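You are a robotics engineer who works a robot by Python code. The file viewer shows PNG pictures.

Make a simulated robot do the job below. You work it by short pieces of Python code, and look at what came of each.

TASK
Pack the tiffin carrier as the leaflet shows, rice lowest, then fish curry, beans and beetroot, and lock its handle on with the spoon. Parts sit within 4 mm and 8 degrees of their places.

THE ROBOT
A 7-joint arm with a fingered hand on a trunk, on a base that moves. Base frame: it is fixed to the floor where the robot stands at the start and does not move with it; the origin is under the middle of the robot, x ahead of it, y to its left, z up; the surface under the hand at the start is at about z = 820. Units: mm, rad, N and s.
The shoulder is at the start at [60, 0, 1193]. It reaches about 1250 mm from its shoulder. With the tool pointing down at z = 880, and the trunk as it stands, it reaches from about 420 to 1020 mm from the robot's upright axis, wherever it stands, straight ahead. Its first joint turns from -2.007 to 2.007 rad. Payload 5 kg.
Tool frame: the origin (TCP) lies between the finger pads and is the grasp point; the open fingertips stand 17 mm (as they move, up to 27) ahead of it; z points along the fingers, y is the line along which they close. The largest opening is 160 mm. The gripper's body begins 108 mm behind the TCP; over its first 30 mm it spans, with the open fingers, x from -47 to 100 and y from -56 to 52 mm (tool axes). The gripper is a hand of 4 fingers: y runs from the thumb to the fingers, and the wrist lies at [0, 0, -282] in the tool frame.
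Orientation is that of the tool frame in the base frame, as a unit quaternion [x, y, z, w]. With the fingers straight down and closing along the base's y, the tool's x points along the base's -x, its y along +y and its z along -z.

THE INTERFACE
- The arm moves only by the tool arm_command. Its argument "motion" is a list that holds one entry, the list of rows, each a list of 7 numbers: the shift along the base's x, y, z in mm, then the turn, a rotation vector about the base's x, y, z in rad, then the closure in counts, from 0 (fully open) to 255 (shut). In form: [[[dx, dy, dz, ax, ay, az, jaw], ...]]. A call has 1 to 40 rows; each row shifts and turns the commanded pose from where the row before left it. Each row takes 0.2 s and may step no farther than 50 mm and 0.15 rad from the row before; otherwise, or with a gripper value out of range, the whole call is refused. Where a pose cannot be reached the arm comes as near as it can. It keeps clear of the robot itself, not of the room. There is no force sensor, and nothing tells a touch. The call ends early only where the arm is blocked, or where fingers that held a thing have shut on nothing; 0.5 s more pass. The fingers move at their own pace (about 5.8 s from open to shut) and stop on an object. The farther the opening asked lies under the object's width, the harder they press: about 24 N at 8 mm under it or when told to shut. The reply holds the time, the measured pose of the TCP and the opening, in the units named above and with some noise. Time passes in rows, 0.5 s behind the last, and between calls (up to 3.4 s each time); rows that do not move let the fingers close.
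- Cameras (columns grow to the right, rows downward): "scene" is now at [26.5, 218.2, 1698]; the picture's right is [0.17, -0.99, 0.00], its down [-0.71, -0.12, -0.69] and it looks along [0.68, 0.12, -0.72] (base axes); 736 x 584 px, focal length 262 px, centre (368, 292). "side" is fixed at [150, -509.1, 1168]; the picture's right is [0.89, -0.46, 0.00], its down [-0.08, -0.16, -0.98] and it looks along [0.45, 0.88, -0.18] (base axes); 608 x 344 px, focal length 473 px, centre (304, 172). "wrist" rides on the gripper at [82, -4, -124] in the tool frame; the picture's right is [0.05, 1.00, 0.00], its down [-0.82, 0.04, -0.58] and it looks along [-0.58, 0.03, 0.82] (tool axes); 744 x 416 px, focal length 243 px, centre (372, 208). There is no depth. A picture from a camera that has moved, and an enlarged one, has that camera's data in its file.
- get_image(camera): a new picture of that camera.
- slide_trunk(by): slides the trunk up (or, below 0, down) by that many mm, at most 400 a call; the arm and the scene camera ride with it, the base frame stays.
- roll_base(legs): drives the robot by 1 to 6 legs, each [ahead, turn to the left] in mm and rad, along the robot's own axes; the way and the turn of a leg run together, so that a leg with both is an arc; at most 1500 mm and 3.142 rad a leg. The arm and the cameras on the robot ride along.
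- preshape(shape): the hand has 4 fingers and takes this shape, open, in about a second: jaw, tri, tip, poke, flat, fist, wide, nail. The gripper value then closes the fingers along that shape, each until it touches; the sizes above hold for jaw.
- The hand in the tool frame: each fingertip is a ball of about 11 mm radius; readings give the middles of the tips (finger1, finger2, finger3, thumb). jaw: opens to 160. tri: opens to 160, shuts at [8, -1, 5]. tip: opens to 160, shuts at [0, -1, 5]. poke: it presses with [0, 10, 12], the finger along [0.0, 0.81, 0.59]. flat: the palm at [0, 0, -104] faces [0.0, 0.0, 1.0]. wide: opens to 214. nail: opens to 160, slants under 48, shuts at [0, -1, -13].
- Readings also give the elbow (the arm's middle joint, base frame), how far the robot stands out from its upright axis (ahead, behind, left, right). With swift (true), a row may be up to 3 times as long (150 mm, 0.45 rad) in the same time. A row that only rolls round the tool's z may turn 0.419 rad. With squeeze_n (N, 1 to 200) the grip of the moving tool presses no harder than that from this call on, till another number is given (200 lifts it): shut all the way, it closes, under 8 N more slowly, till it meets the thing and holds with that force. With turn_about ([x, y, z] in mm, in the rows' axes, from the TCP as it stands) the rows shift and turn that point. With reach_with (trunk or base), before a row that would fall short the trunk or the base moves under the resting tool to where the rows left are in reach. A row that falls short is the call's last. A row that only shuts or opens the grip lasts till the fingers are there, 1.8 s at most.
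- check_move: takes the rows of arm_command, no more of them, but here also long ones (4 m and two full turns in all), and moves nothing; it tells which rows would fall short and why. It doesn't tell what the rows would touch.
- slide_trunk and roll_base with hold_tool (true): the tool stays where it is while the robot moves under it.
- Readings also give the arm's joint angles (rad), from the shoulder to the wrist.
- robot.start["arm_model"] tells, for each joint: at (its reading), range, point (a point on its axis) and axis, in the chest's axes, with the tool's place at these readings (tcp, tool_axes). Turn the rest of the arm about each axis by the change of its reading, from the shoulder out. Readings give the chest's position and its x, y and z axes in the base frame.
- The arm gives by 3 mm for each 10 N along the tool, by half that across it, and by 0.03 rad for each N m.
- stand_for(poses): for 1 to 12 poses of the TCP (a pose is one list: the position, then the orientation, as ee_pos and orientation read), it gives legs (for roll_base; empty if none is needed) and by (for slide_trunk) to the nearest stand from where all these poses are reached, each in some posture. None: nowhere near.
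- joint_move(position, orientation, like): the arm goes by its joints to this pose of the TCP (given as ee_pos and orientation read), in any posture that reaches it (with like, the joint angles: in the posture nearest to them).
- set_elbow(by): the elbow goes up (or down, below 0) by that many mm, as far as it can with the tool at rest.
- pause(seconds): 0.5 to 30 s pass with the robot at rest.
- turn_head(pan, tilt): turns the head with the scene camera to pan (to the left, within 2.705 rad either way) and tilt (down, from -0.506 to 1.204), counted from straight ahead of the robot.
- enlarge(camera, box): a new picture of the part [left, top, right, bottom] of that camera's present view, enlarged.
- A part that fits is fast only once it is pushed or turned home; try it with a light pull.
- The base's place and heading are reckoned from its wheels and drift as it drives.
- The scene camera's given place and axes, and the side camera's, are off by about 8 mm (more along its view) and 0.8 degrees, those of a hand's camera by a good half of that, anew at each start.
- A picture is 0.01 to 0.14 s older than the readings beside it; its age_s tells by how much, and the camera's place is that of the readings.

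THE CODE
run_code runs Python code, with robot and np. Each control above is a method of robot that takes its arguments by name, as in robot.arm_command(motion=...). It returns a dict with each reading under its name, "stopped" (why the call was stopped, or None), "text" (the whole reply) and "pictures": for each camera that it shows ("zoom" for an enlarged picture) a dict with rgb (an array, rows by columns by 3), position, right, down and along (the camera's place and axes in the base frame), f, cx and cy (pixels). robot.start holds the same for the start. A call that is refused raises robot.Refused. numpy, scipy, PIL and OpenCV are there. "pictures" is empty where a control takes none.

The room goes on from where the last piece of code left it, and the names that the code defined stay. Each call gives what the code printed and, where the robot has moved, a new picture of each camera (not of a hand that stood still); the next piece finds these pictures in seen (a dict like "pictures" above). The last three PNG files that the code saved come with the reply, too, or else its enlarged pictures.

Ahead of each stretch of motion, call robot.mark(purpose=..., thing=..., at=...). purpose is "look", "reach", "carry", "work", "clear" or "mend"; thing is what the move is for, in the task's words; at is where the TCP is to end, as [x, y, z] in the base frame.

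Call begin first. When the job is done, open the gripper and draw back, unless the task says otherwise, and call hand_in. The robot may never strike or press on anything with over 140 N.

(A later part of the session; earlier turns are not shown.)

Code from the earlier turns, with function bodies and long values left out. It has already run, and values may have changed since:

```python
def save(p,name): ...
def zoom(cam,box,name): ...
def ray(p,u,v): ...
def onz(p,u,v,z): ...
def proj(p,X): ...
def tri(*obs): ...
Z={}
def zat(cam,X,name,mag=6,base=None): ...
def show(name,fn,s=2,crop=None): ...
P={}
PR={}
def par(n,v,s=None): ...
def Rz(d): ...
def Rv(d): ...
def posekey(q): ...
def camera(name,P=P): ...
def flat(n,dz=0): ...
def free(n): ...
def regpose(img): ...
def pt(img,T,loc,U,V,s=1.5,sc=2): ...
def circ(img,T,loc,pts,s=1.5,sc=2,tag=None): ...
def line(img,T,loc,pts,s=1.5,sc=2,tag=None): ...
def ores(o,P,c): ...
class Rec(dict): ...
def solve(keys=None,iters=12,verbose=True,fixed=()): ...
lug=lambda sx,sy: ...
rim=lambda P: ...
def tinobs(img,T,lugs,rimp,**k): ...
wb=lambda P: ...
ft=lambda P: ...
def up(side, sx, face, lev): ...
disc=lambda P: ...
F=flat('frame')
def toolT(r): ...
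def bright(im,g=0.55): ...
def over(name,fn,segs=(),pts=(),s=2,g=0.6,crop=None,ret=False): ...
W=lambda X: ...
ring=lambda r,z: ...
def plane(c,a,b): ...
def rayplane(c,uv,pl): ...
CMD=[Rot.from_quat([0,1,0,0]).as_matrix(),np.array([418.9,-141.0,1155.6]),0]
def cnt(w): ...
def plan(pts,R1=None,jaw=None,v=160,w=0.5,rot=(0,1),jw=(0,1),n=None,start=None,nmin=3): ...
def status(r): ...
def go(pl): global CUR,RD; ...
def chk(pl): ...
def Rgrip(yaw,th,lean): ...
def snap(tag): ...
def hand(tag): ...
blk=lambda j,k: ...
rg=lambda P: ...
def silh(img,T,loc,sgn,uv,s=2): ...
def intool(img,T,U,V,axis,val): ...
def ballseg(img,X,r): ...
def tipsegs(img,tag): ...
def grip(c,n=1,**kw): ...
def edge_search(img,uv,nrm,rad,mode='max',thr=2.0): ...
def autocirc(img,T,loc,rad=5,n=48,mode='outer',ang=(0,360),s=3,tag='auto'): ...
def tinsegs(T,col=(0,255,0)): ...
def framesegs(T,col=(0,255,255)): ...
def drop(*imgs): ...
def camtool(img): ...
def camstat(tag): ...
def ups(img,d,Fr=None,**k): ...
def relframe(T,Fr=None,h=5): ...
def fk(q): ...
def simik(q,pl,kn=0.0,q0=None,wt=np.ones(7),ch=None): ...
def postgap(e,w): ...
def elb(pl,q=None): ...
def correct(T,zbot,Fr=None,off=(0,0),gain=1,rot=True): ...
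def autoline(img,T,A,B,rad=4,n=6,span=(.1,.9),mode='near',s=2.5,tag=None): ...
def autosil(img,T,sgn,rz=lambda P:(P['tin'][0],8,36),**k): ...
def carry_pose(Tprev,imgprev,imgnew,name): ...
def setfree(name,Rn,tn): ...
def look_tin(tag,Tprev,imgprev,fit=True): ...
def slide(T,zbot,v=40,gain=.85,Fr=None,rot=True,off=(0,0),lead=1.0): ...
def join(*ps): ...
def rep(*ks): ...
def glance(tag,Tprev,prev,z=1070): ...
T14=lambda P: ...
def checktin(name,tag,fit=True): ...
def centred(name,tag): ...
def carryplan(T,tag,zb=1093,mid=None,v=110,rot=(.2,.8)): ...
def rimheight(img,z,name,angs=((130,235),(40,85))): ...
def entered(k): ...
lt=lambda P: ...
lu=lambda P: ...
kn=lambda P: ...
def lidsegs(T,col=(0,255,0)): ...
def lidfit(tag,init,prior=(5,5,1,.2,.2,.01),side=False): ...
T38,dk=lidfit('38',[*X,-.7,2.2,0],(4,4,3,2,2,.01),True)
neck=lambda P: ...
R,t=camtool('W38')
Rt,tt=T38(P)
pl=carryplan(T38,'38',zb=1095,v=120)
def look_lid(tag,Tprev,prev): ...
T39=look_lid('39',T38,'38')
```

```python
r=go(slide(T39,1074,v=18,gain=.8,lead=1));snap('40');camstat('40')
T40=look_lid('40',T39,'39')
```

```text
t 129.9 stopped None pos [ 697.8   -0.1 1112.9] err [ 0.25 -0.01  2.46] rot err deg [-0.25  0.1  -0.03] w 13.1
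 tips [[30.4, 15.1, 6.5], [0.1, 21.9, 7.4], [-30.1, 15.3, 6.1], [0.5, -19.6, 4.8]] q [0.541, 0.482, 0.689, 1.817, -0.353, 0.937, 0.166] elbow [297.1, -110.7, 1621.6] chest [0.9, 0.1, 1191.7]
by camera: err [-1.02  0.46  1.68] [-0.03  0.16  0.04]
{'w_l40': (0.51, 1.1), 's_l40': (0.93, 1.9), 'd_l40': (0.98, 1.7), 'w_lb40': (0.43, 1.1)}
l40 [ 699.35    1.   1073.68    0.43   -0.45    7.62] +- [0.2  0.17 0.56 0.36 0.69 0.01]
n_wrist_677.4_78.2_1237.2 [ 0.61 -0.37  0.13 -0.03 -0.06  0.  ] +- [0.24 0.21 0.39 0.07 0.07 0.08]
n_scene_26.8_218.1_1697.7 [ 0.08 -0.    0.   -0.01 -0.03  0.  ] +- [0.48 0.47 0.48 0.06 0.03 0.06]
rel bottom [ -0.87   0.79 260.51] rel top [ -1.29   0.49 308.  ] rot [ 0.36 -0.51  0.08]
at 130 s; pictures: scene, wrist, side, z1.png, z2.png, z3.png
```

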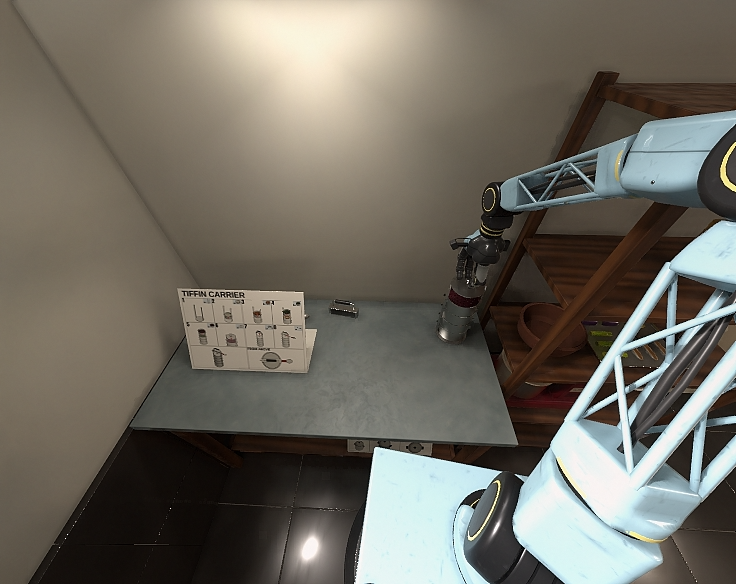

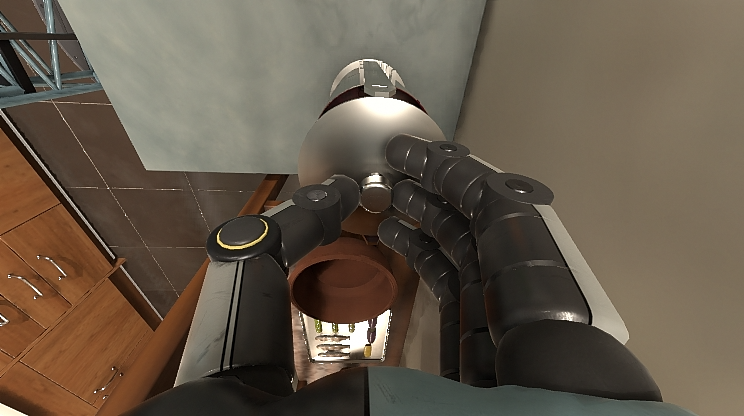

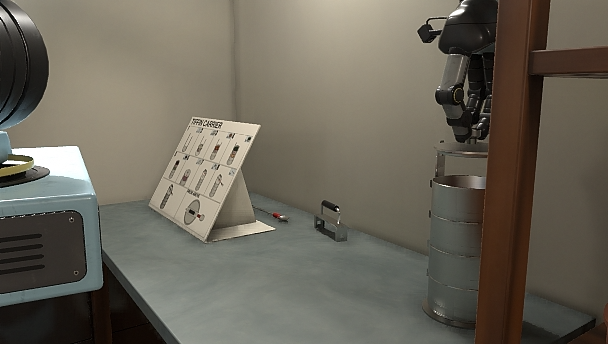

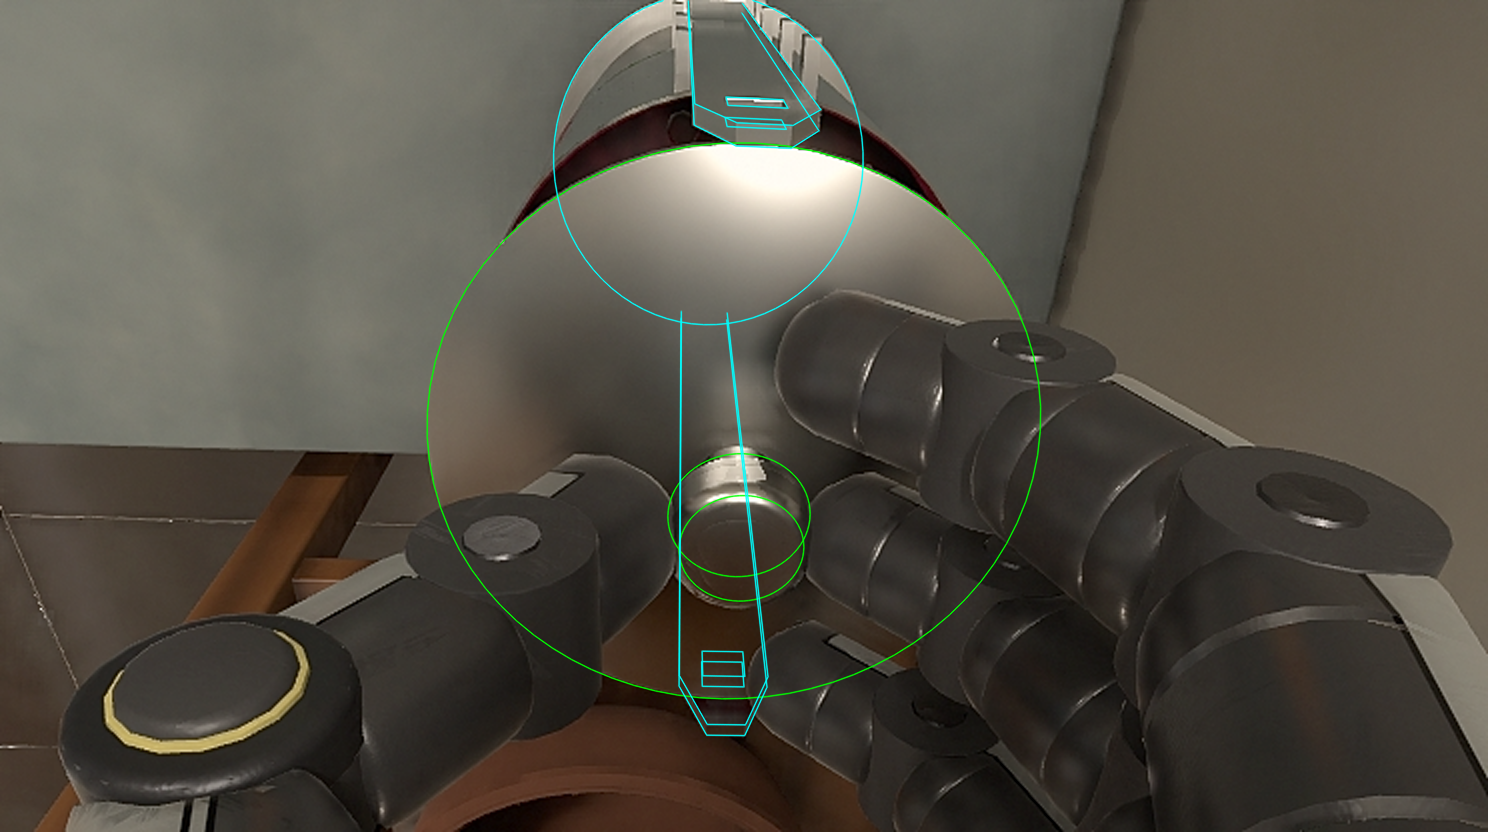

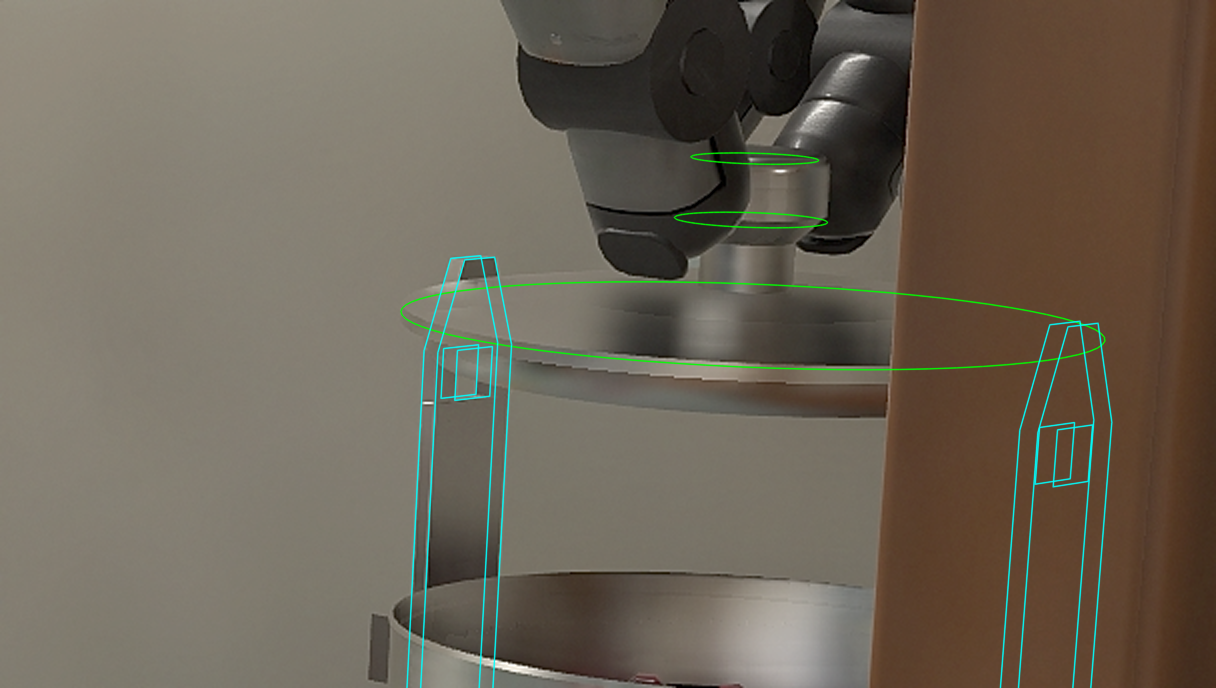

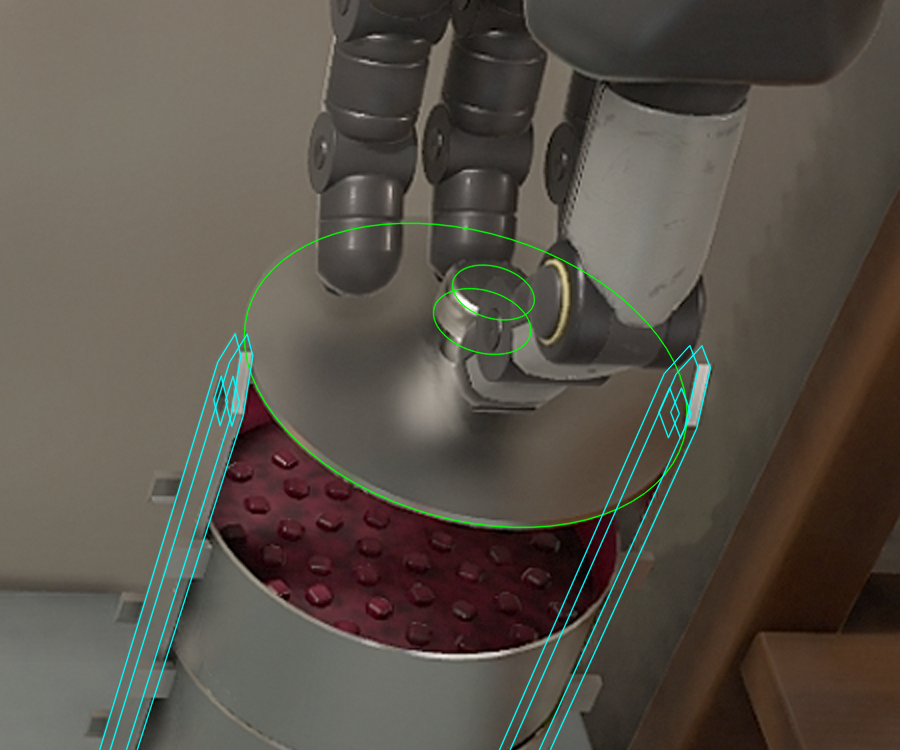

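```python
r=go(slide(T40,1021.7,v=28,gain=.6,rot=False));snap('41');camstat('41')
zat('side',[695,20,1030],'d_b41',mag=4.5);over('d_b41','z1.png',g=.7)
zat('scene',[699,0,1030],'s_p41',mag=7);over('s_p41','z2.png',g=.7,crop=(300,200,1200,1000))
```

```text
t 132.6 stopped None pos [ 697.5    0.2 1061.8] err [-0.6   0.73  3.34] rot err deg [-0.17  0.02 -0.03] w 13.4
 tips [[30.4, 15.1, 6.5], [0.1, 21.9, 7.4], [-30.1, 15.3, 6.1], [0.5, -19.6, 4.8]] q [0.504, 0.538, 0.642, 1.855, -0.396, 0.845, 0.197] elbow [321.1, -113.5, 1604.3] chest [0.6, 0.3, 1191.8]
by camera: err [0.1  0.02 2.99] [-0.1   0.06  0.  ]
at 133 s; pictures: scene, wrist, side, z1.png, z2.png
```

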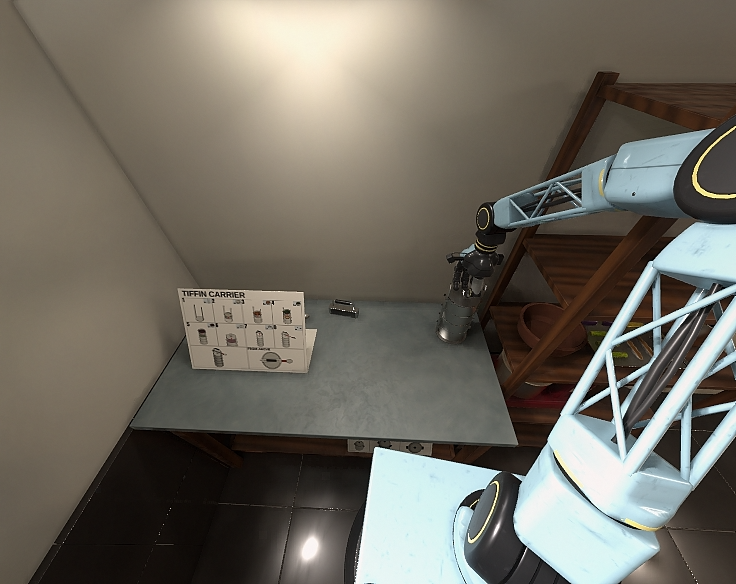

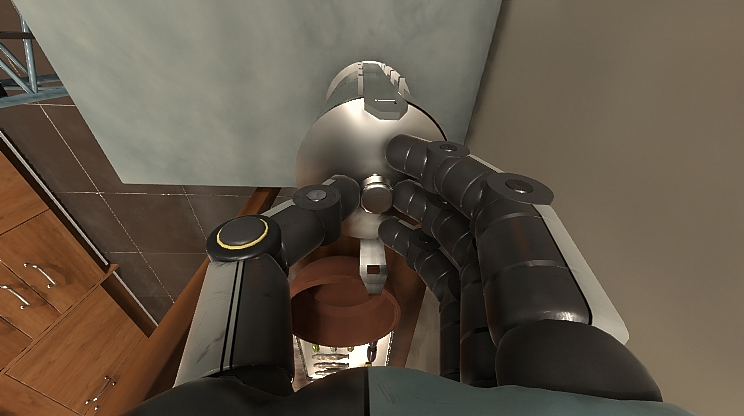

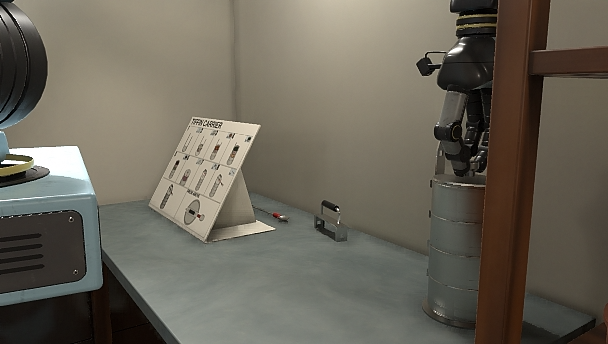

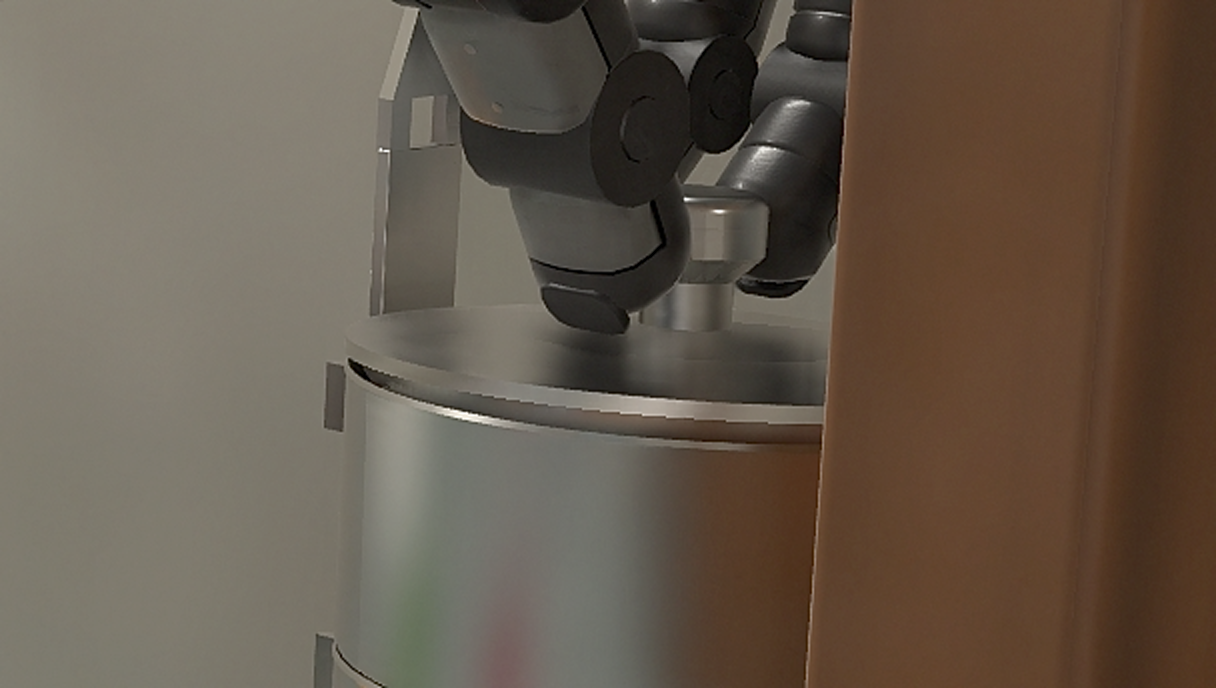

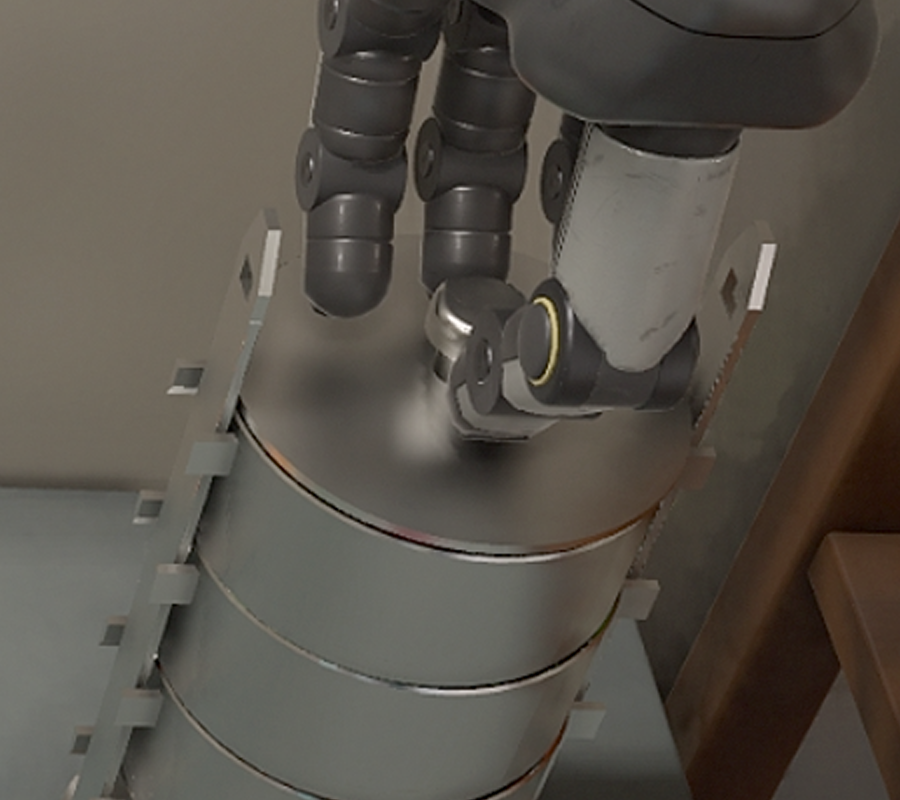

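```python
zat('wrist',[700,15,1040],'w_l41',mag=2);over('w_l41','z1.png',g=.8)
```

```text
at 133 s; pictures: z1.png
```

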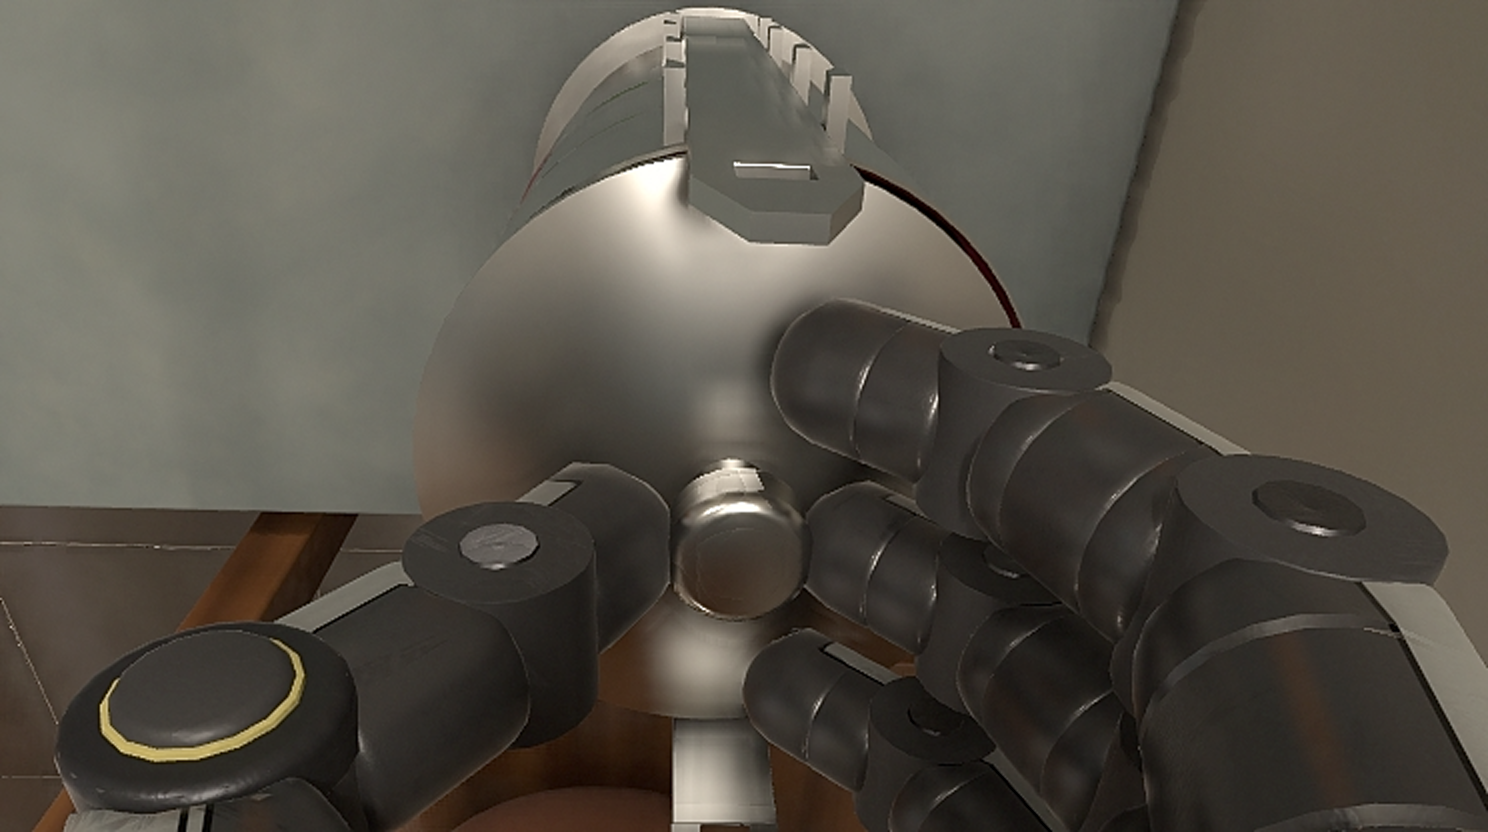

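```python
par('l41',[698,0,1026,0,2,7.5],[9,9,9,5,5,.01]);T41=free('l41')
circ('w_l41',T41,lt,[(413,440),(470,277),(600,183),(680,157),(900,200),(1012,326),(715,719),(610,700)])
ups('w_l41',{(1,-1,1,'top'):(749,212),(1,1,1,'top'):(832,214),(1,-1,0,'top'):(748,243),(1,1,0,'top'):(829,246),(1,1,1,'sh'):(865,183)});circ('w_l41',F,disc,[(710,7)])
circ('d_b41',T41,lt,[(820,406),(600,392),(480,305),(345,332)]);circ('d_b41',T41,lu,[(820,424),(600,411)]);silh('d_b41',T41,kn,1,[(767,225)],s=1.5);circ('d_b41',T41,neck,[(690,331)])
solve(['l41',posekey(Z['w_l41'])]);rep('l41','st4');relframe(T41,h=3)
```

```text
{'w_l41': (0.68, 1.7), 'd_b41': (0.52, 0.8)}
l41 [ 698.75    0.21 1026.02   -1.13    2.15    7.5 ] +- [0.18 0.14 0.15 0.19 0.31 0.01]
st4 [700.14   0.37 974.75   0.26   0.03   7.54] +- [0.56 0.59 0.2  0.19 0.19 0.3 ]
rel bottom [ -1.39   0.17 208.84] rel top [  0.66   0.92 260.3 ] rot [-0.83  2.28 -0.04]
at 133 s; pictures: none, as the robot has not moved
```

```python
robot.mark(purpose='work',thing='lid',at=[699,0,1056])
Rn,pn=correct(T41,1023.0,off=(.5,0));print(pn-CMD[1])
r=go(plan([pn],Rn,n=4));snap('42');camstat('42')
zat('side',[695,20,1030],'d_b42',mag=4.5);over('d_b42','z1.png',g=.7)
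zat('wrist',[700,15,1040],'w_l42',mag=2);over('w_l42','z2.png',g=.8,s=1)
```

```text
[ 0.79 -0.5  -3.09]
t 133.7 stopped None pos [ 697.4    0.2 1059.4] err [-1.49  1.22  4.03] rot err deg [-0.27  0.2   0.  ] w 13.5
 tips [[30.4, 15.1, 6.5], [0.1, 21.9, 7.4], [-30.1, 15.3, 6.1], [-0.1, -20.1, 4.4]] q [0.525, 0.527, 0.651, 1.88, -0.389, 0.796, 0.185] elbow [313.7, -117.8, 1608.9] chest [0.5, 0.4, 1191.7]
by camera: err [-1.49  0.8   4.53] [-0.14  0.28 -0.05]
at 134 s; pictures: scene, wrist, side, z1.png, z2.png
```

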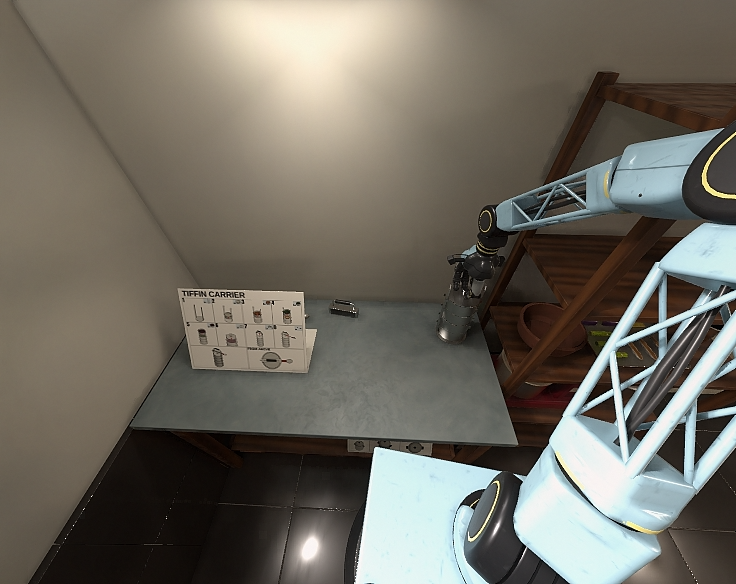

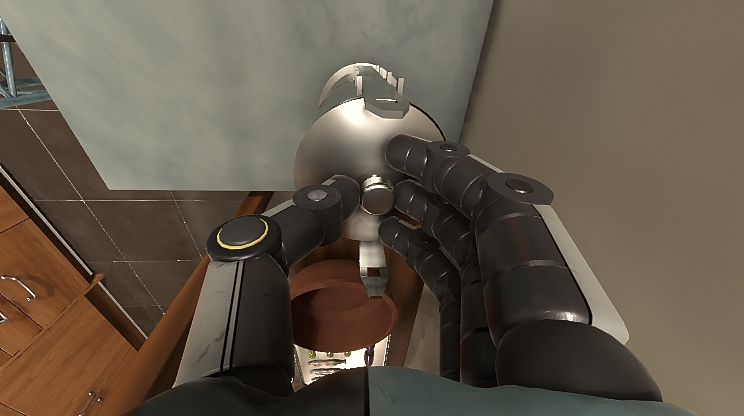

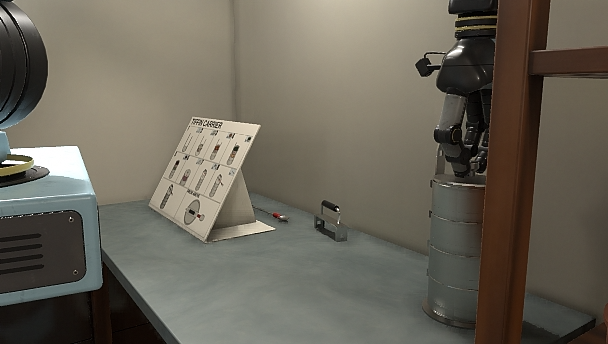

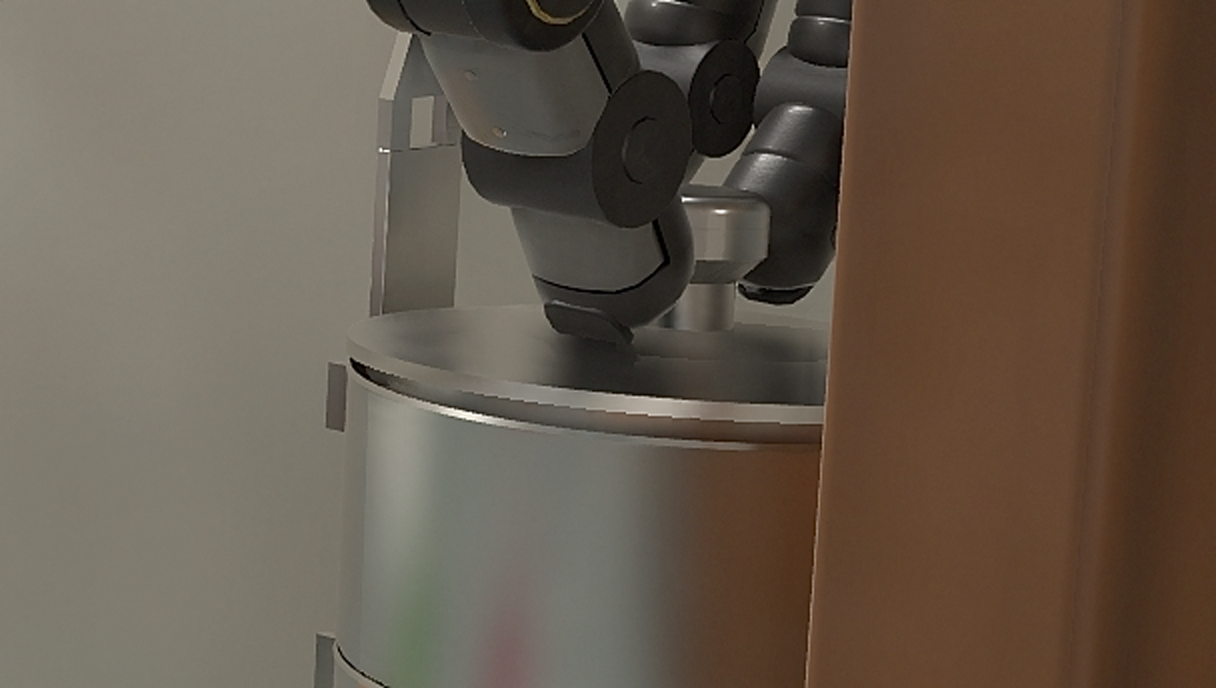

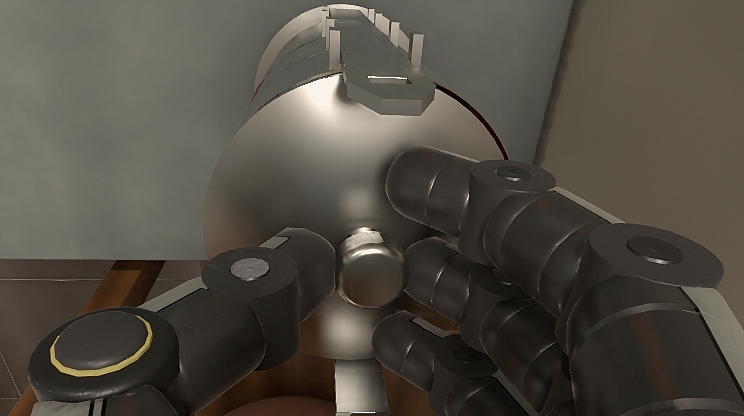

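```python
robot.mark(purpose='mend',thing='lid',at=[699,0,1056])
r=go(plan([CMD[1]+[.3,0,5.5]],n=3));snap('43');camstat('43')
zat('side',[695,20,1030],'d_b43',mag=4.5);over('d_b43','z1.png',g=.7)
zat('wrist',[700,15,1040],'w_l43',mag=2);over('w_l43','z2.png',g=.8)
```

```text
t 134.7 stopped None pos [ 699.3   -1.6 1062.3] err [ 0.11 -0.58  1.43] rot err deg [-0.27  0.2   0.  ] w 13.2
 tips [[30.4, 15.1, 6.5], [0.1, 21.9, 7.4], [-30.1, 15.3, 6.1], [0.2, -20.9, 5.3]] q [0.525, 0.524, 0.653, 1.876, -0.386, 0.801, 0.183] elbow [316.0, -117.0, 1608.0] chest [0.9, 0.1, 1191.7]
by camera: err [-0.64 -0.9   2.09] [-0.29  0.39  0.08]
at 135 s; pictures: scene, wrist, side, z1.png, z2.png
```

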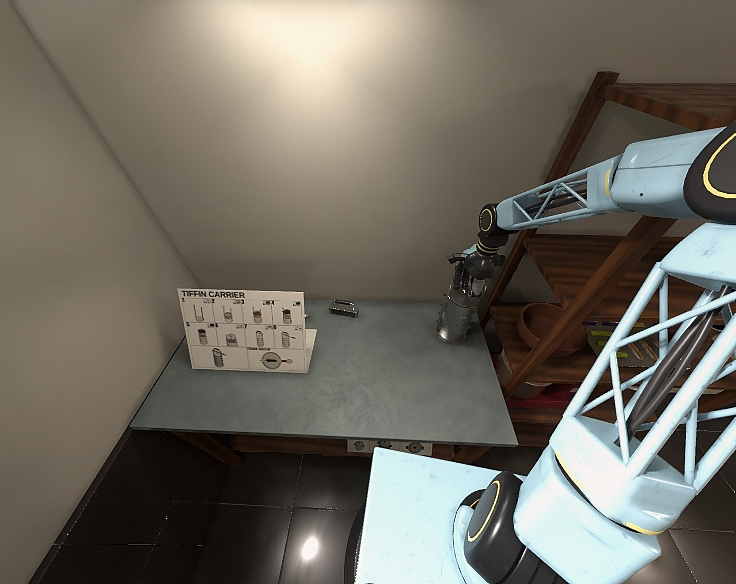

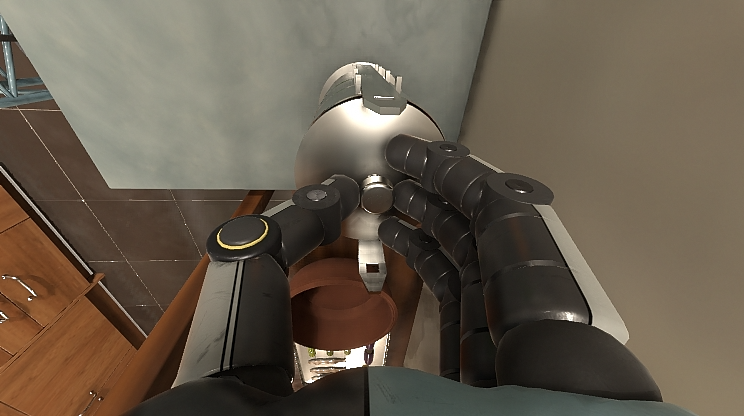

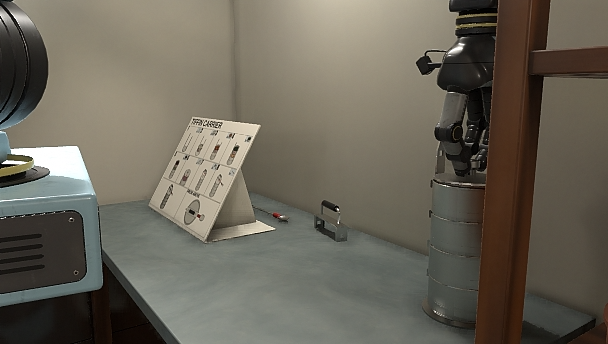

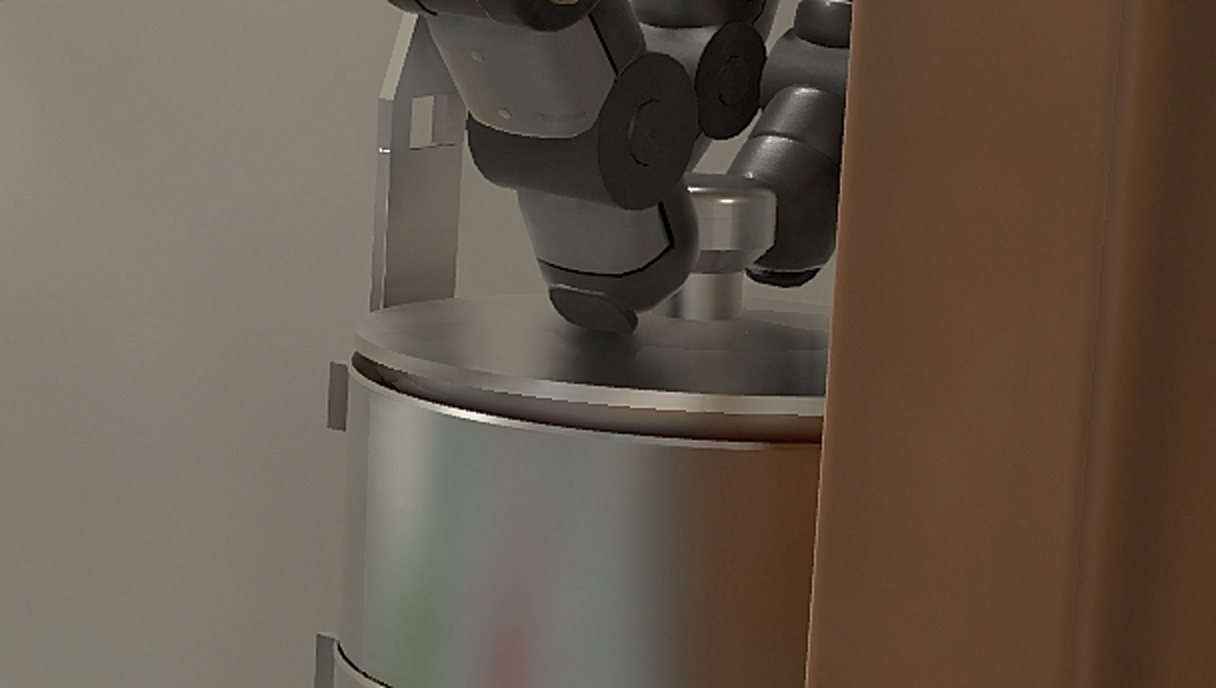

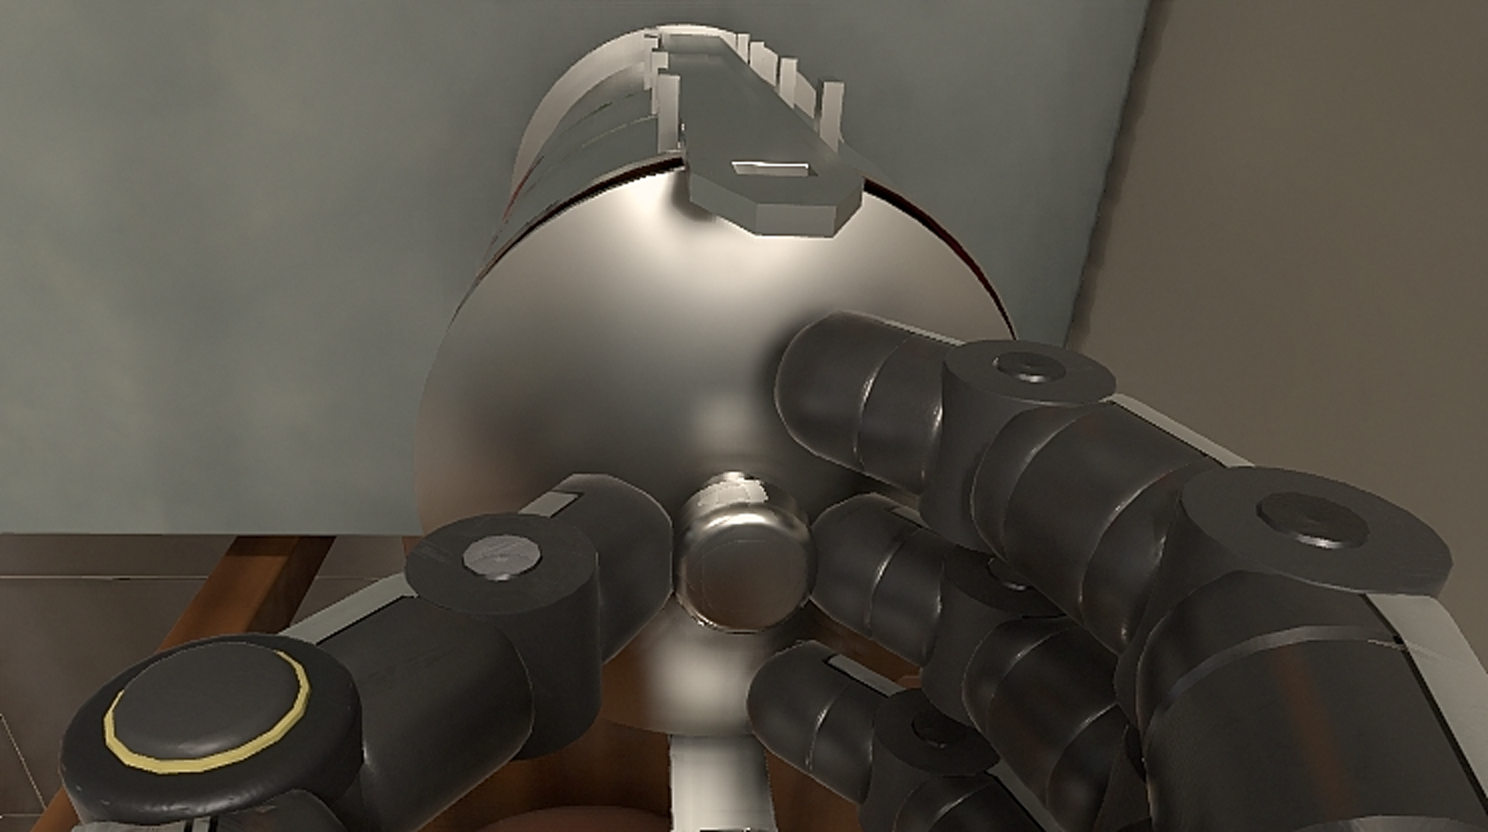

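```python
par('l43',[699,0,1028,0,2,7.5],[9,9,9,5,5,.01]);T43=free('l43')
circ('w_l43',T43,lt,[(415,460),(490,271),(600,195),(680,170),(900,209),(1012,338),(715,736),(610,719)])
ups('w_l43',{(1,-1,1,'top'):(756,204),(1,1,1,'top'):(836,206),(1,-1,0,'top'):(755,235),(1,1,0,'top'):(834,237),(1,1,1,'sh'):(863,178)});circ('w_l43',F,disc,[(685,24)])
circ('d_b43',T43,lt,[(820,397),(600,387),(500,296),(355,328)]);circ('d_b43',T43,lu,[(820,415),(600,406)]);silh('d_b43',T43,kn,1,[(776,215)],s=1.5);circ('d_b43',T43,neck,[(700,321)])
par('st4b',P['st4'],[2,2,.5,.2,.2,.5]);T4b=free('st4b')
tinobs('w_l43',T4b,{(-1,1):(670,75),(1,1):(833,83)},None);tinobs('d_b43',T4b,{},[(815,450),(600,441)]);silh('d_b43',T4b,lambda P:(P['tin'][0],6,54),-1,[(346,390),(336,625)],s=1.5)
solve(['l43','st4b',posekey(Z['w_l43'])]);rep('l43','st4b');relframe(T43,h=3);relframe(T4b)
```

```text
{'w_l43': (0.35, 0.7), 'd_b43': (0.48, 1.0)}
l43 [ 700.53   -0.66 1027.71   -1.56    0.65    7.5 ] +- [0.18 0.14 0.15 0.19 0.3  0.01]
st4b [701.14   1.22 974.21   0.19  -0.13   7.39] +- [0.3  0.25 0.23 0.18 0.18 0.27]
rel bottom [  0.19  -0.89 210.54] rel top [  0.95   0.42 262.02] rot [-1.46  0.84 -0.04]
rel bottom [  0.98   0.8  159.04] rel top [  0.85   0.65 208.54] rot [ 0.17 -0.15 -0.15]
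at 135 s; pictures: none, as the robot has not moved
```

```python
robot.mark(purpose='work',thing='lid',at=[699,0,1056])
r=go(slide(T43,1021.0,v=8,gain=.7,off=(.85,.65),lead=.3));snap('44');camstat('44')
zat('side',[695,20,1030],'d_b44',mag=4.5);over('d_b44','z1.png',g=.7)
zat('wrist',[700,15,1040],'w_l44',mag=2);over('w_l44','z2.png',g=.8)
```

```text
t 136.4 stopped None pos [ 699.7   -0.1 1057.3] err [0.43 0.37 3.18] rot err deg [-0.04  0.25  0.01] w 13.4
 tips [[30.4, 15.1, 6.5], [0.1, 21.9, 7.4], [-30.1, 15.3, 6.1], [0.2, -20.9, 5.3]] q [0.541, 0.531, 0.66, 1.885, -0.372, 0.775, 0.166] elbow [315.5, -123.6, 1605.4] chest [0.5, 0.2, 1191.7]
by camera: err [0.08 0.35 3.74] [0.02 0.35 0.07]
at 136 s; pictures: scene, wrist, side, z1.png, z2.png
```

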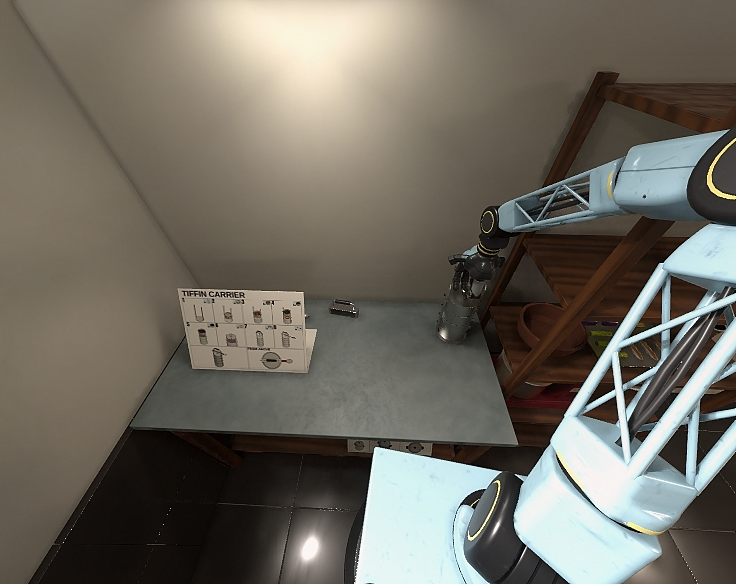

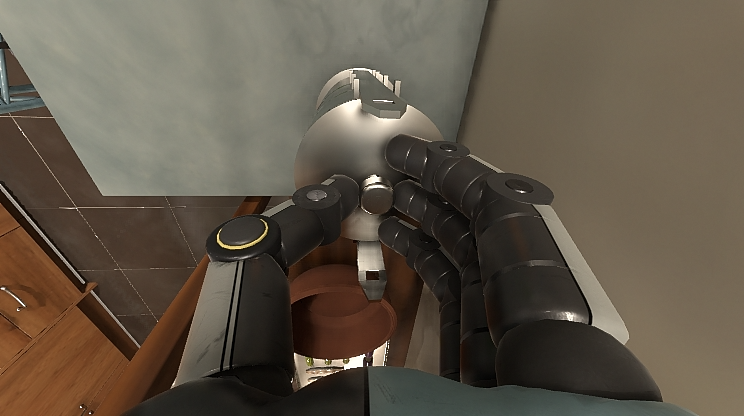

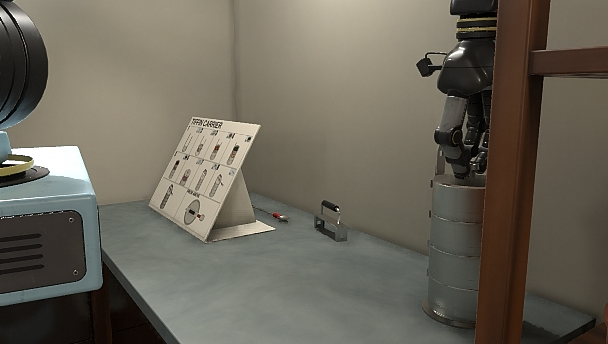

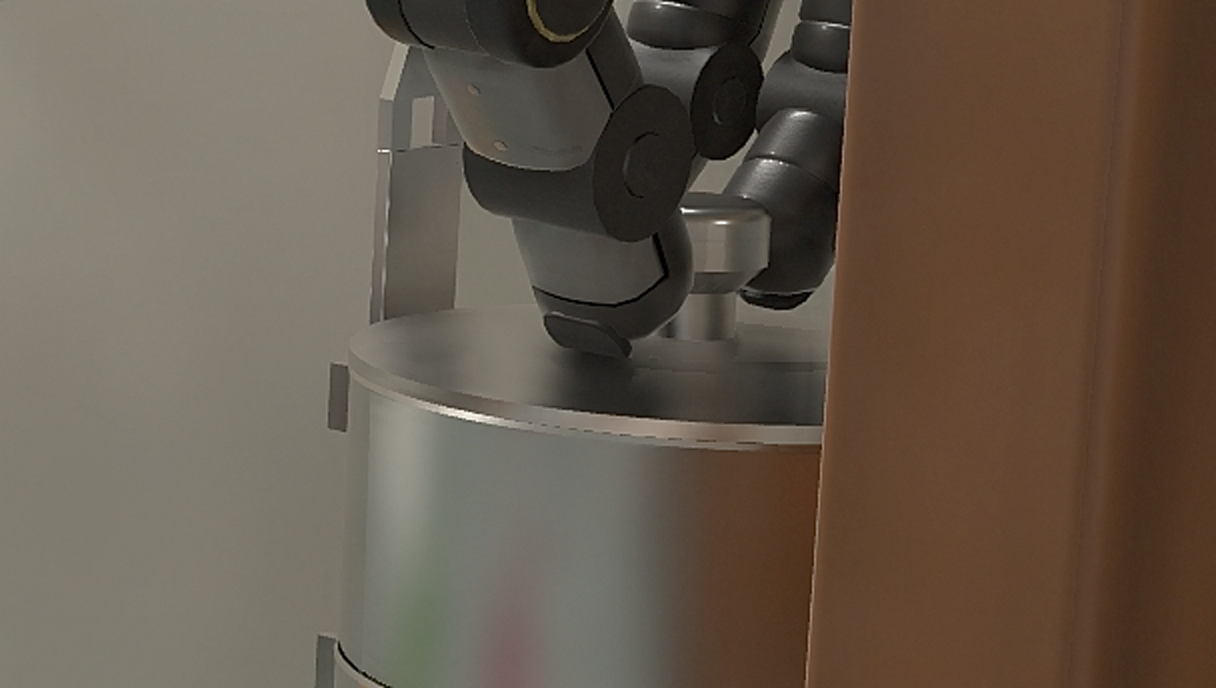

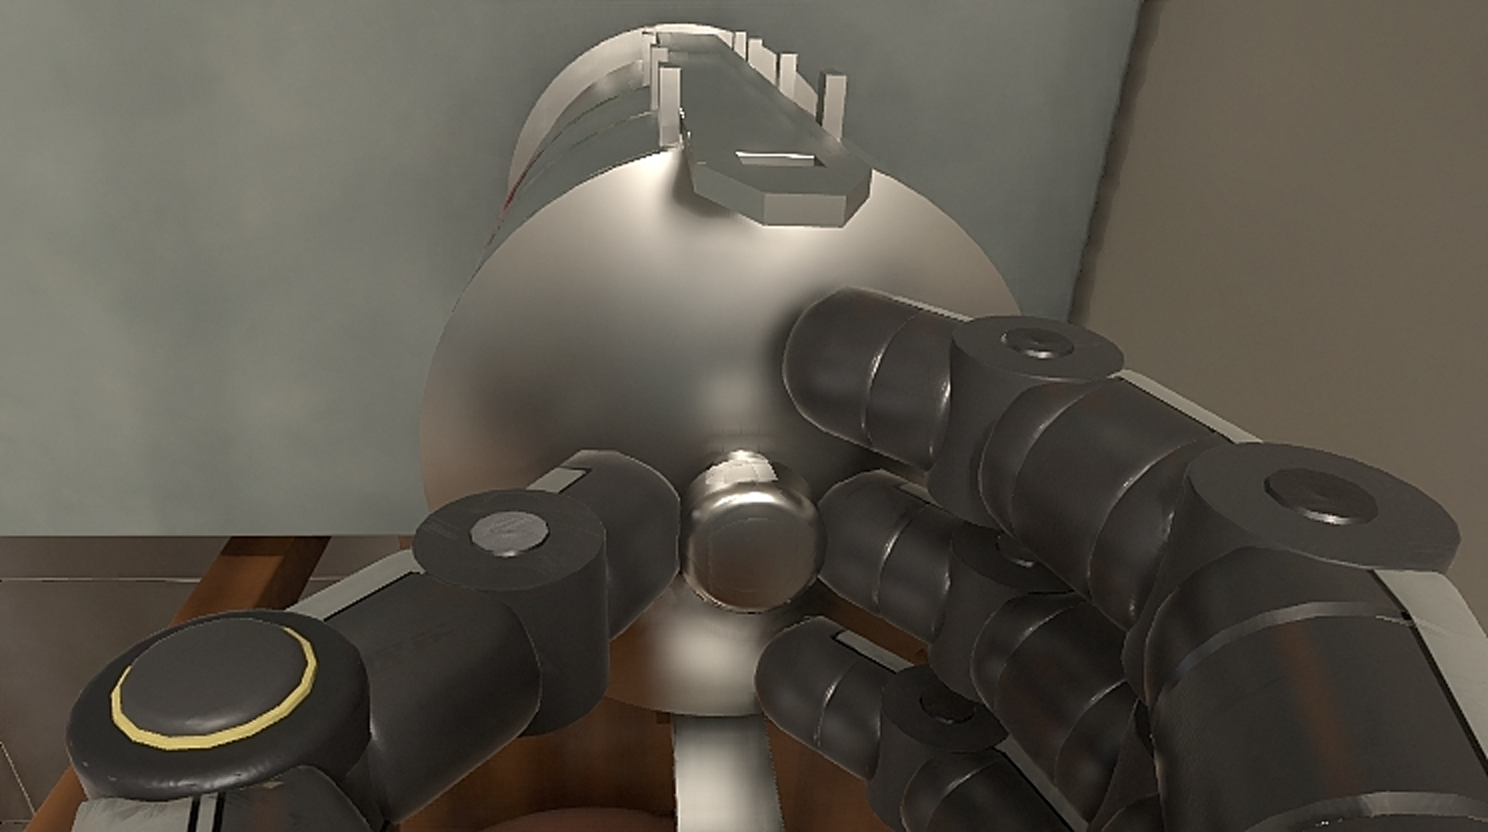

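```python
zat('side',[715,450,855],'d_handle44',mag=7);zat('scene',[715,450,855],'s_handle44',mag=12)
over('d_handle44','z1.png',g=.65);over('s_handle44','z2.png',g=.65,crop=(200,300,1300,900));over('w_handle15','z3.png',g=.65)
```

```text
at 136 s; pictures: z1.png, z2.png, z3.png
```

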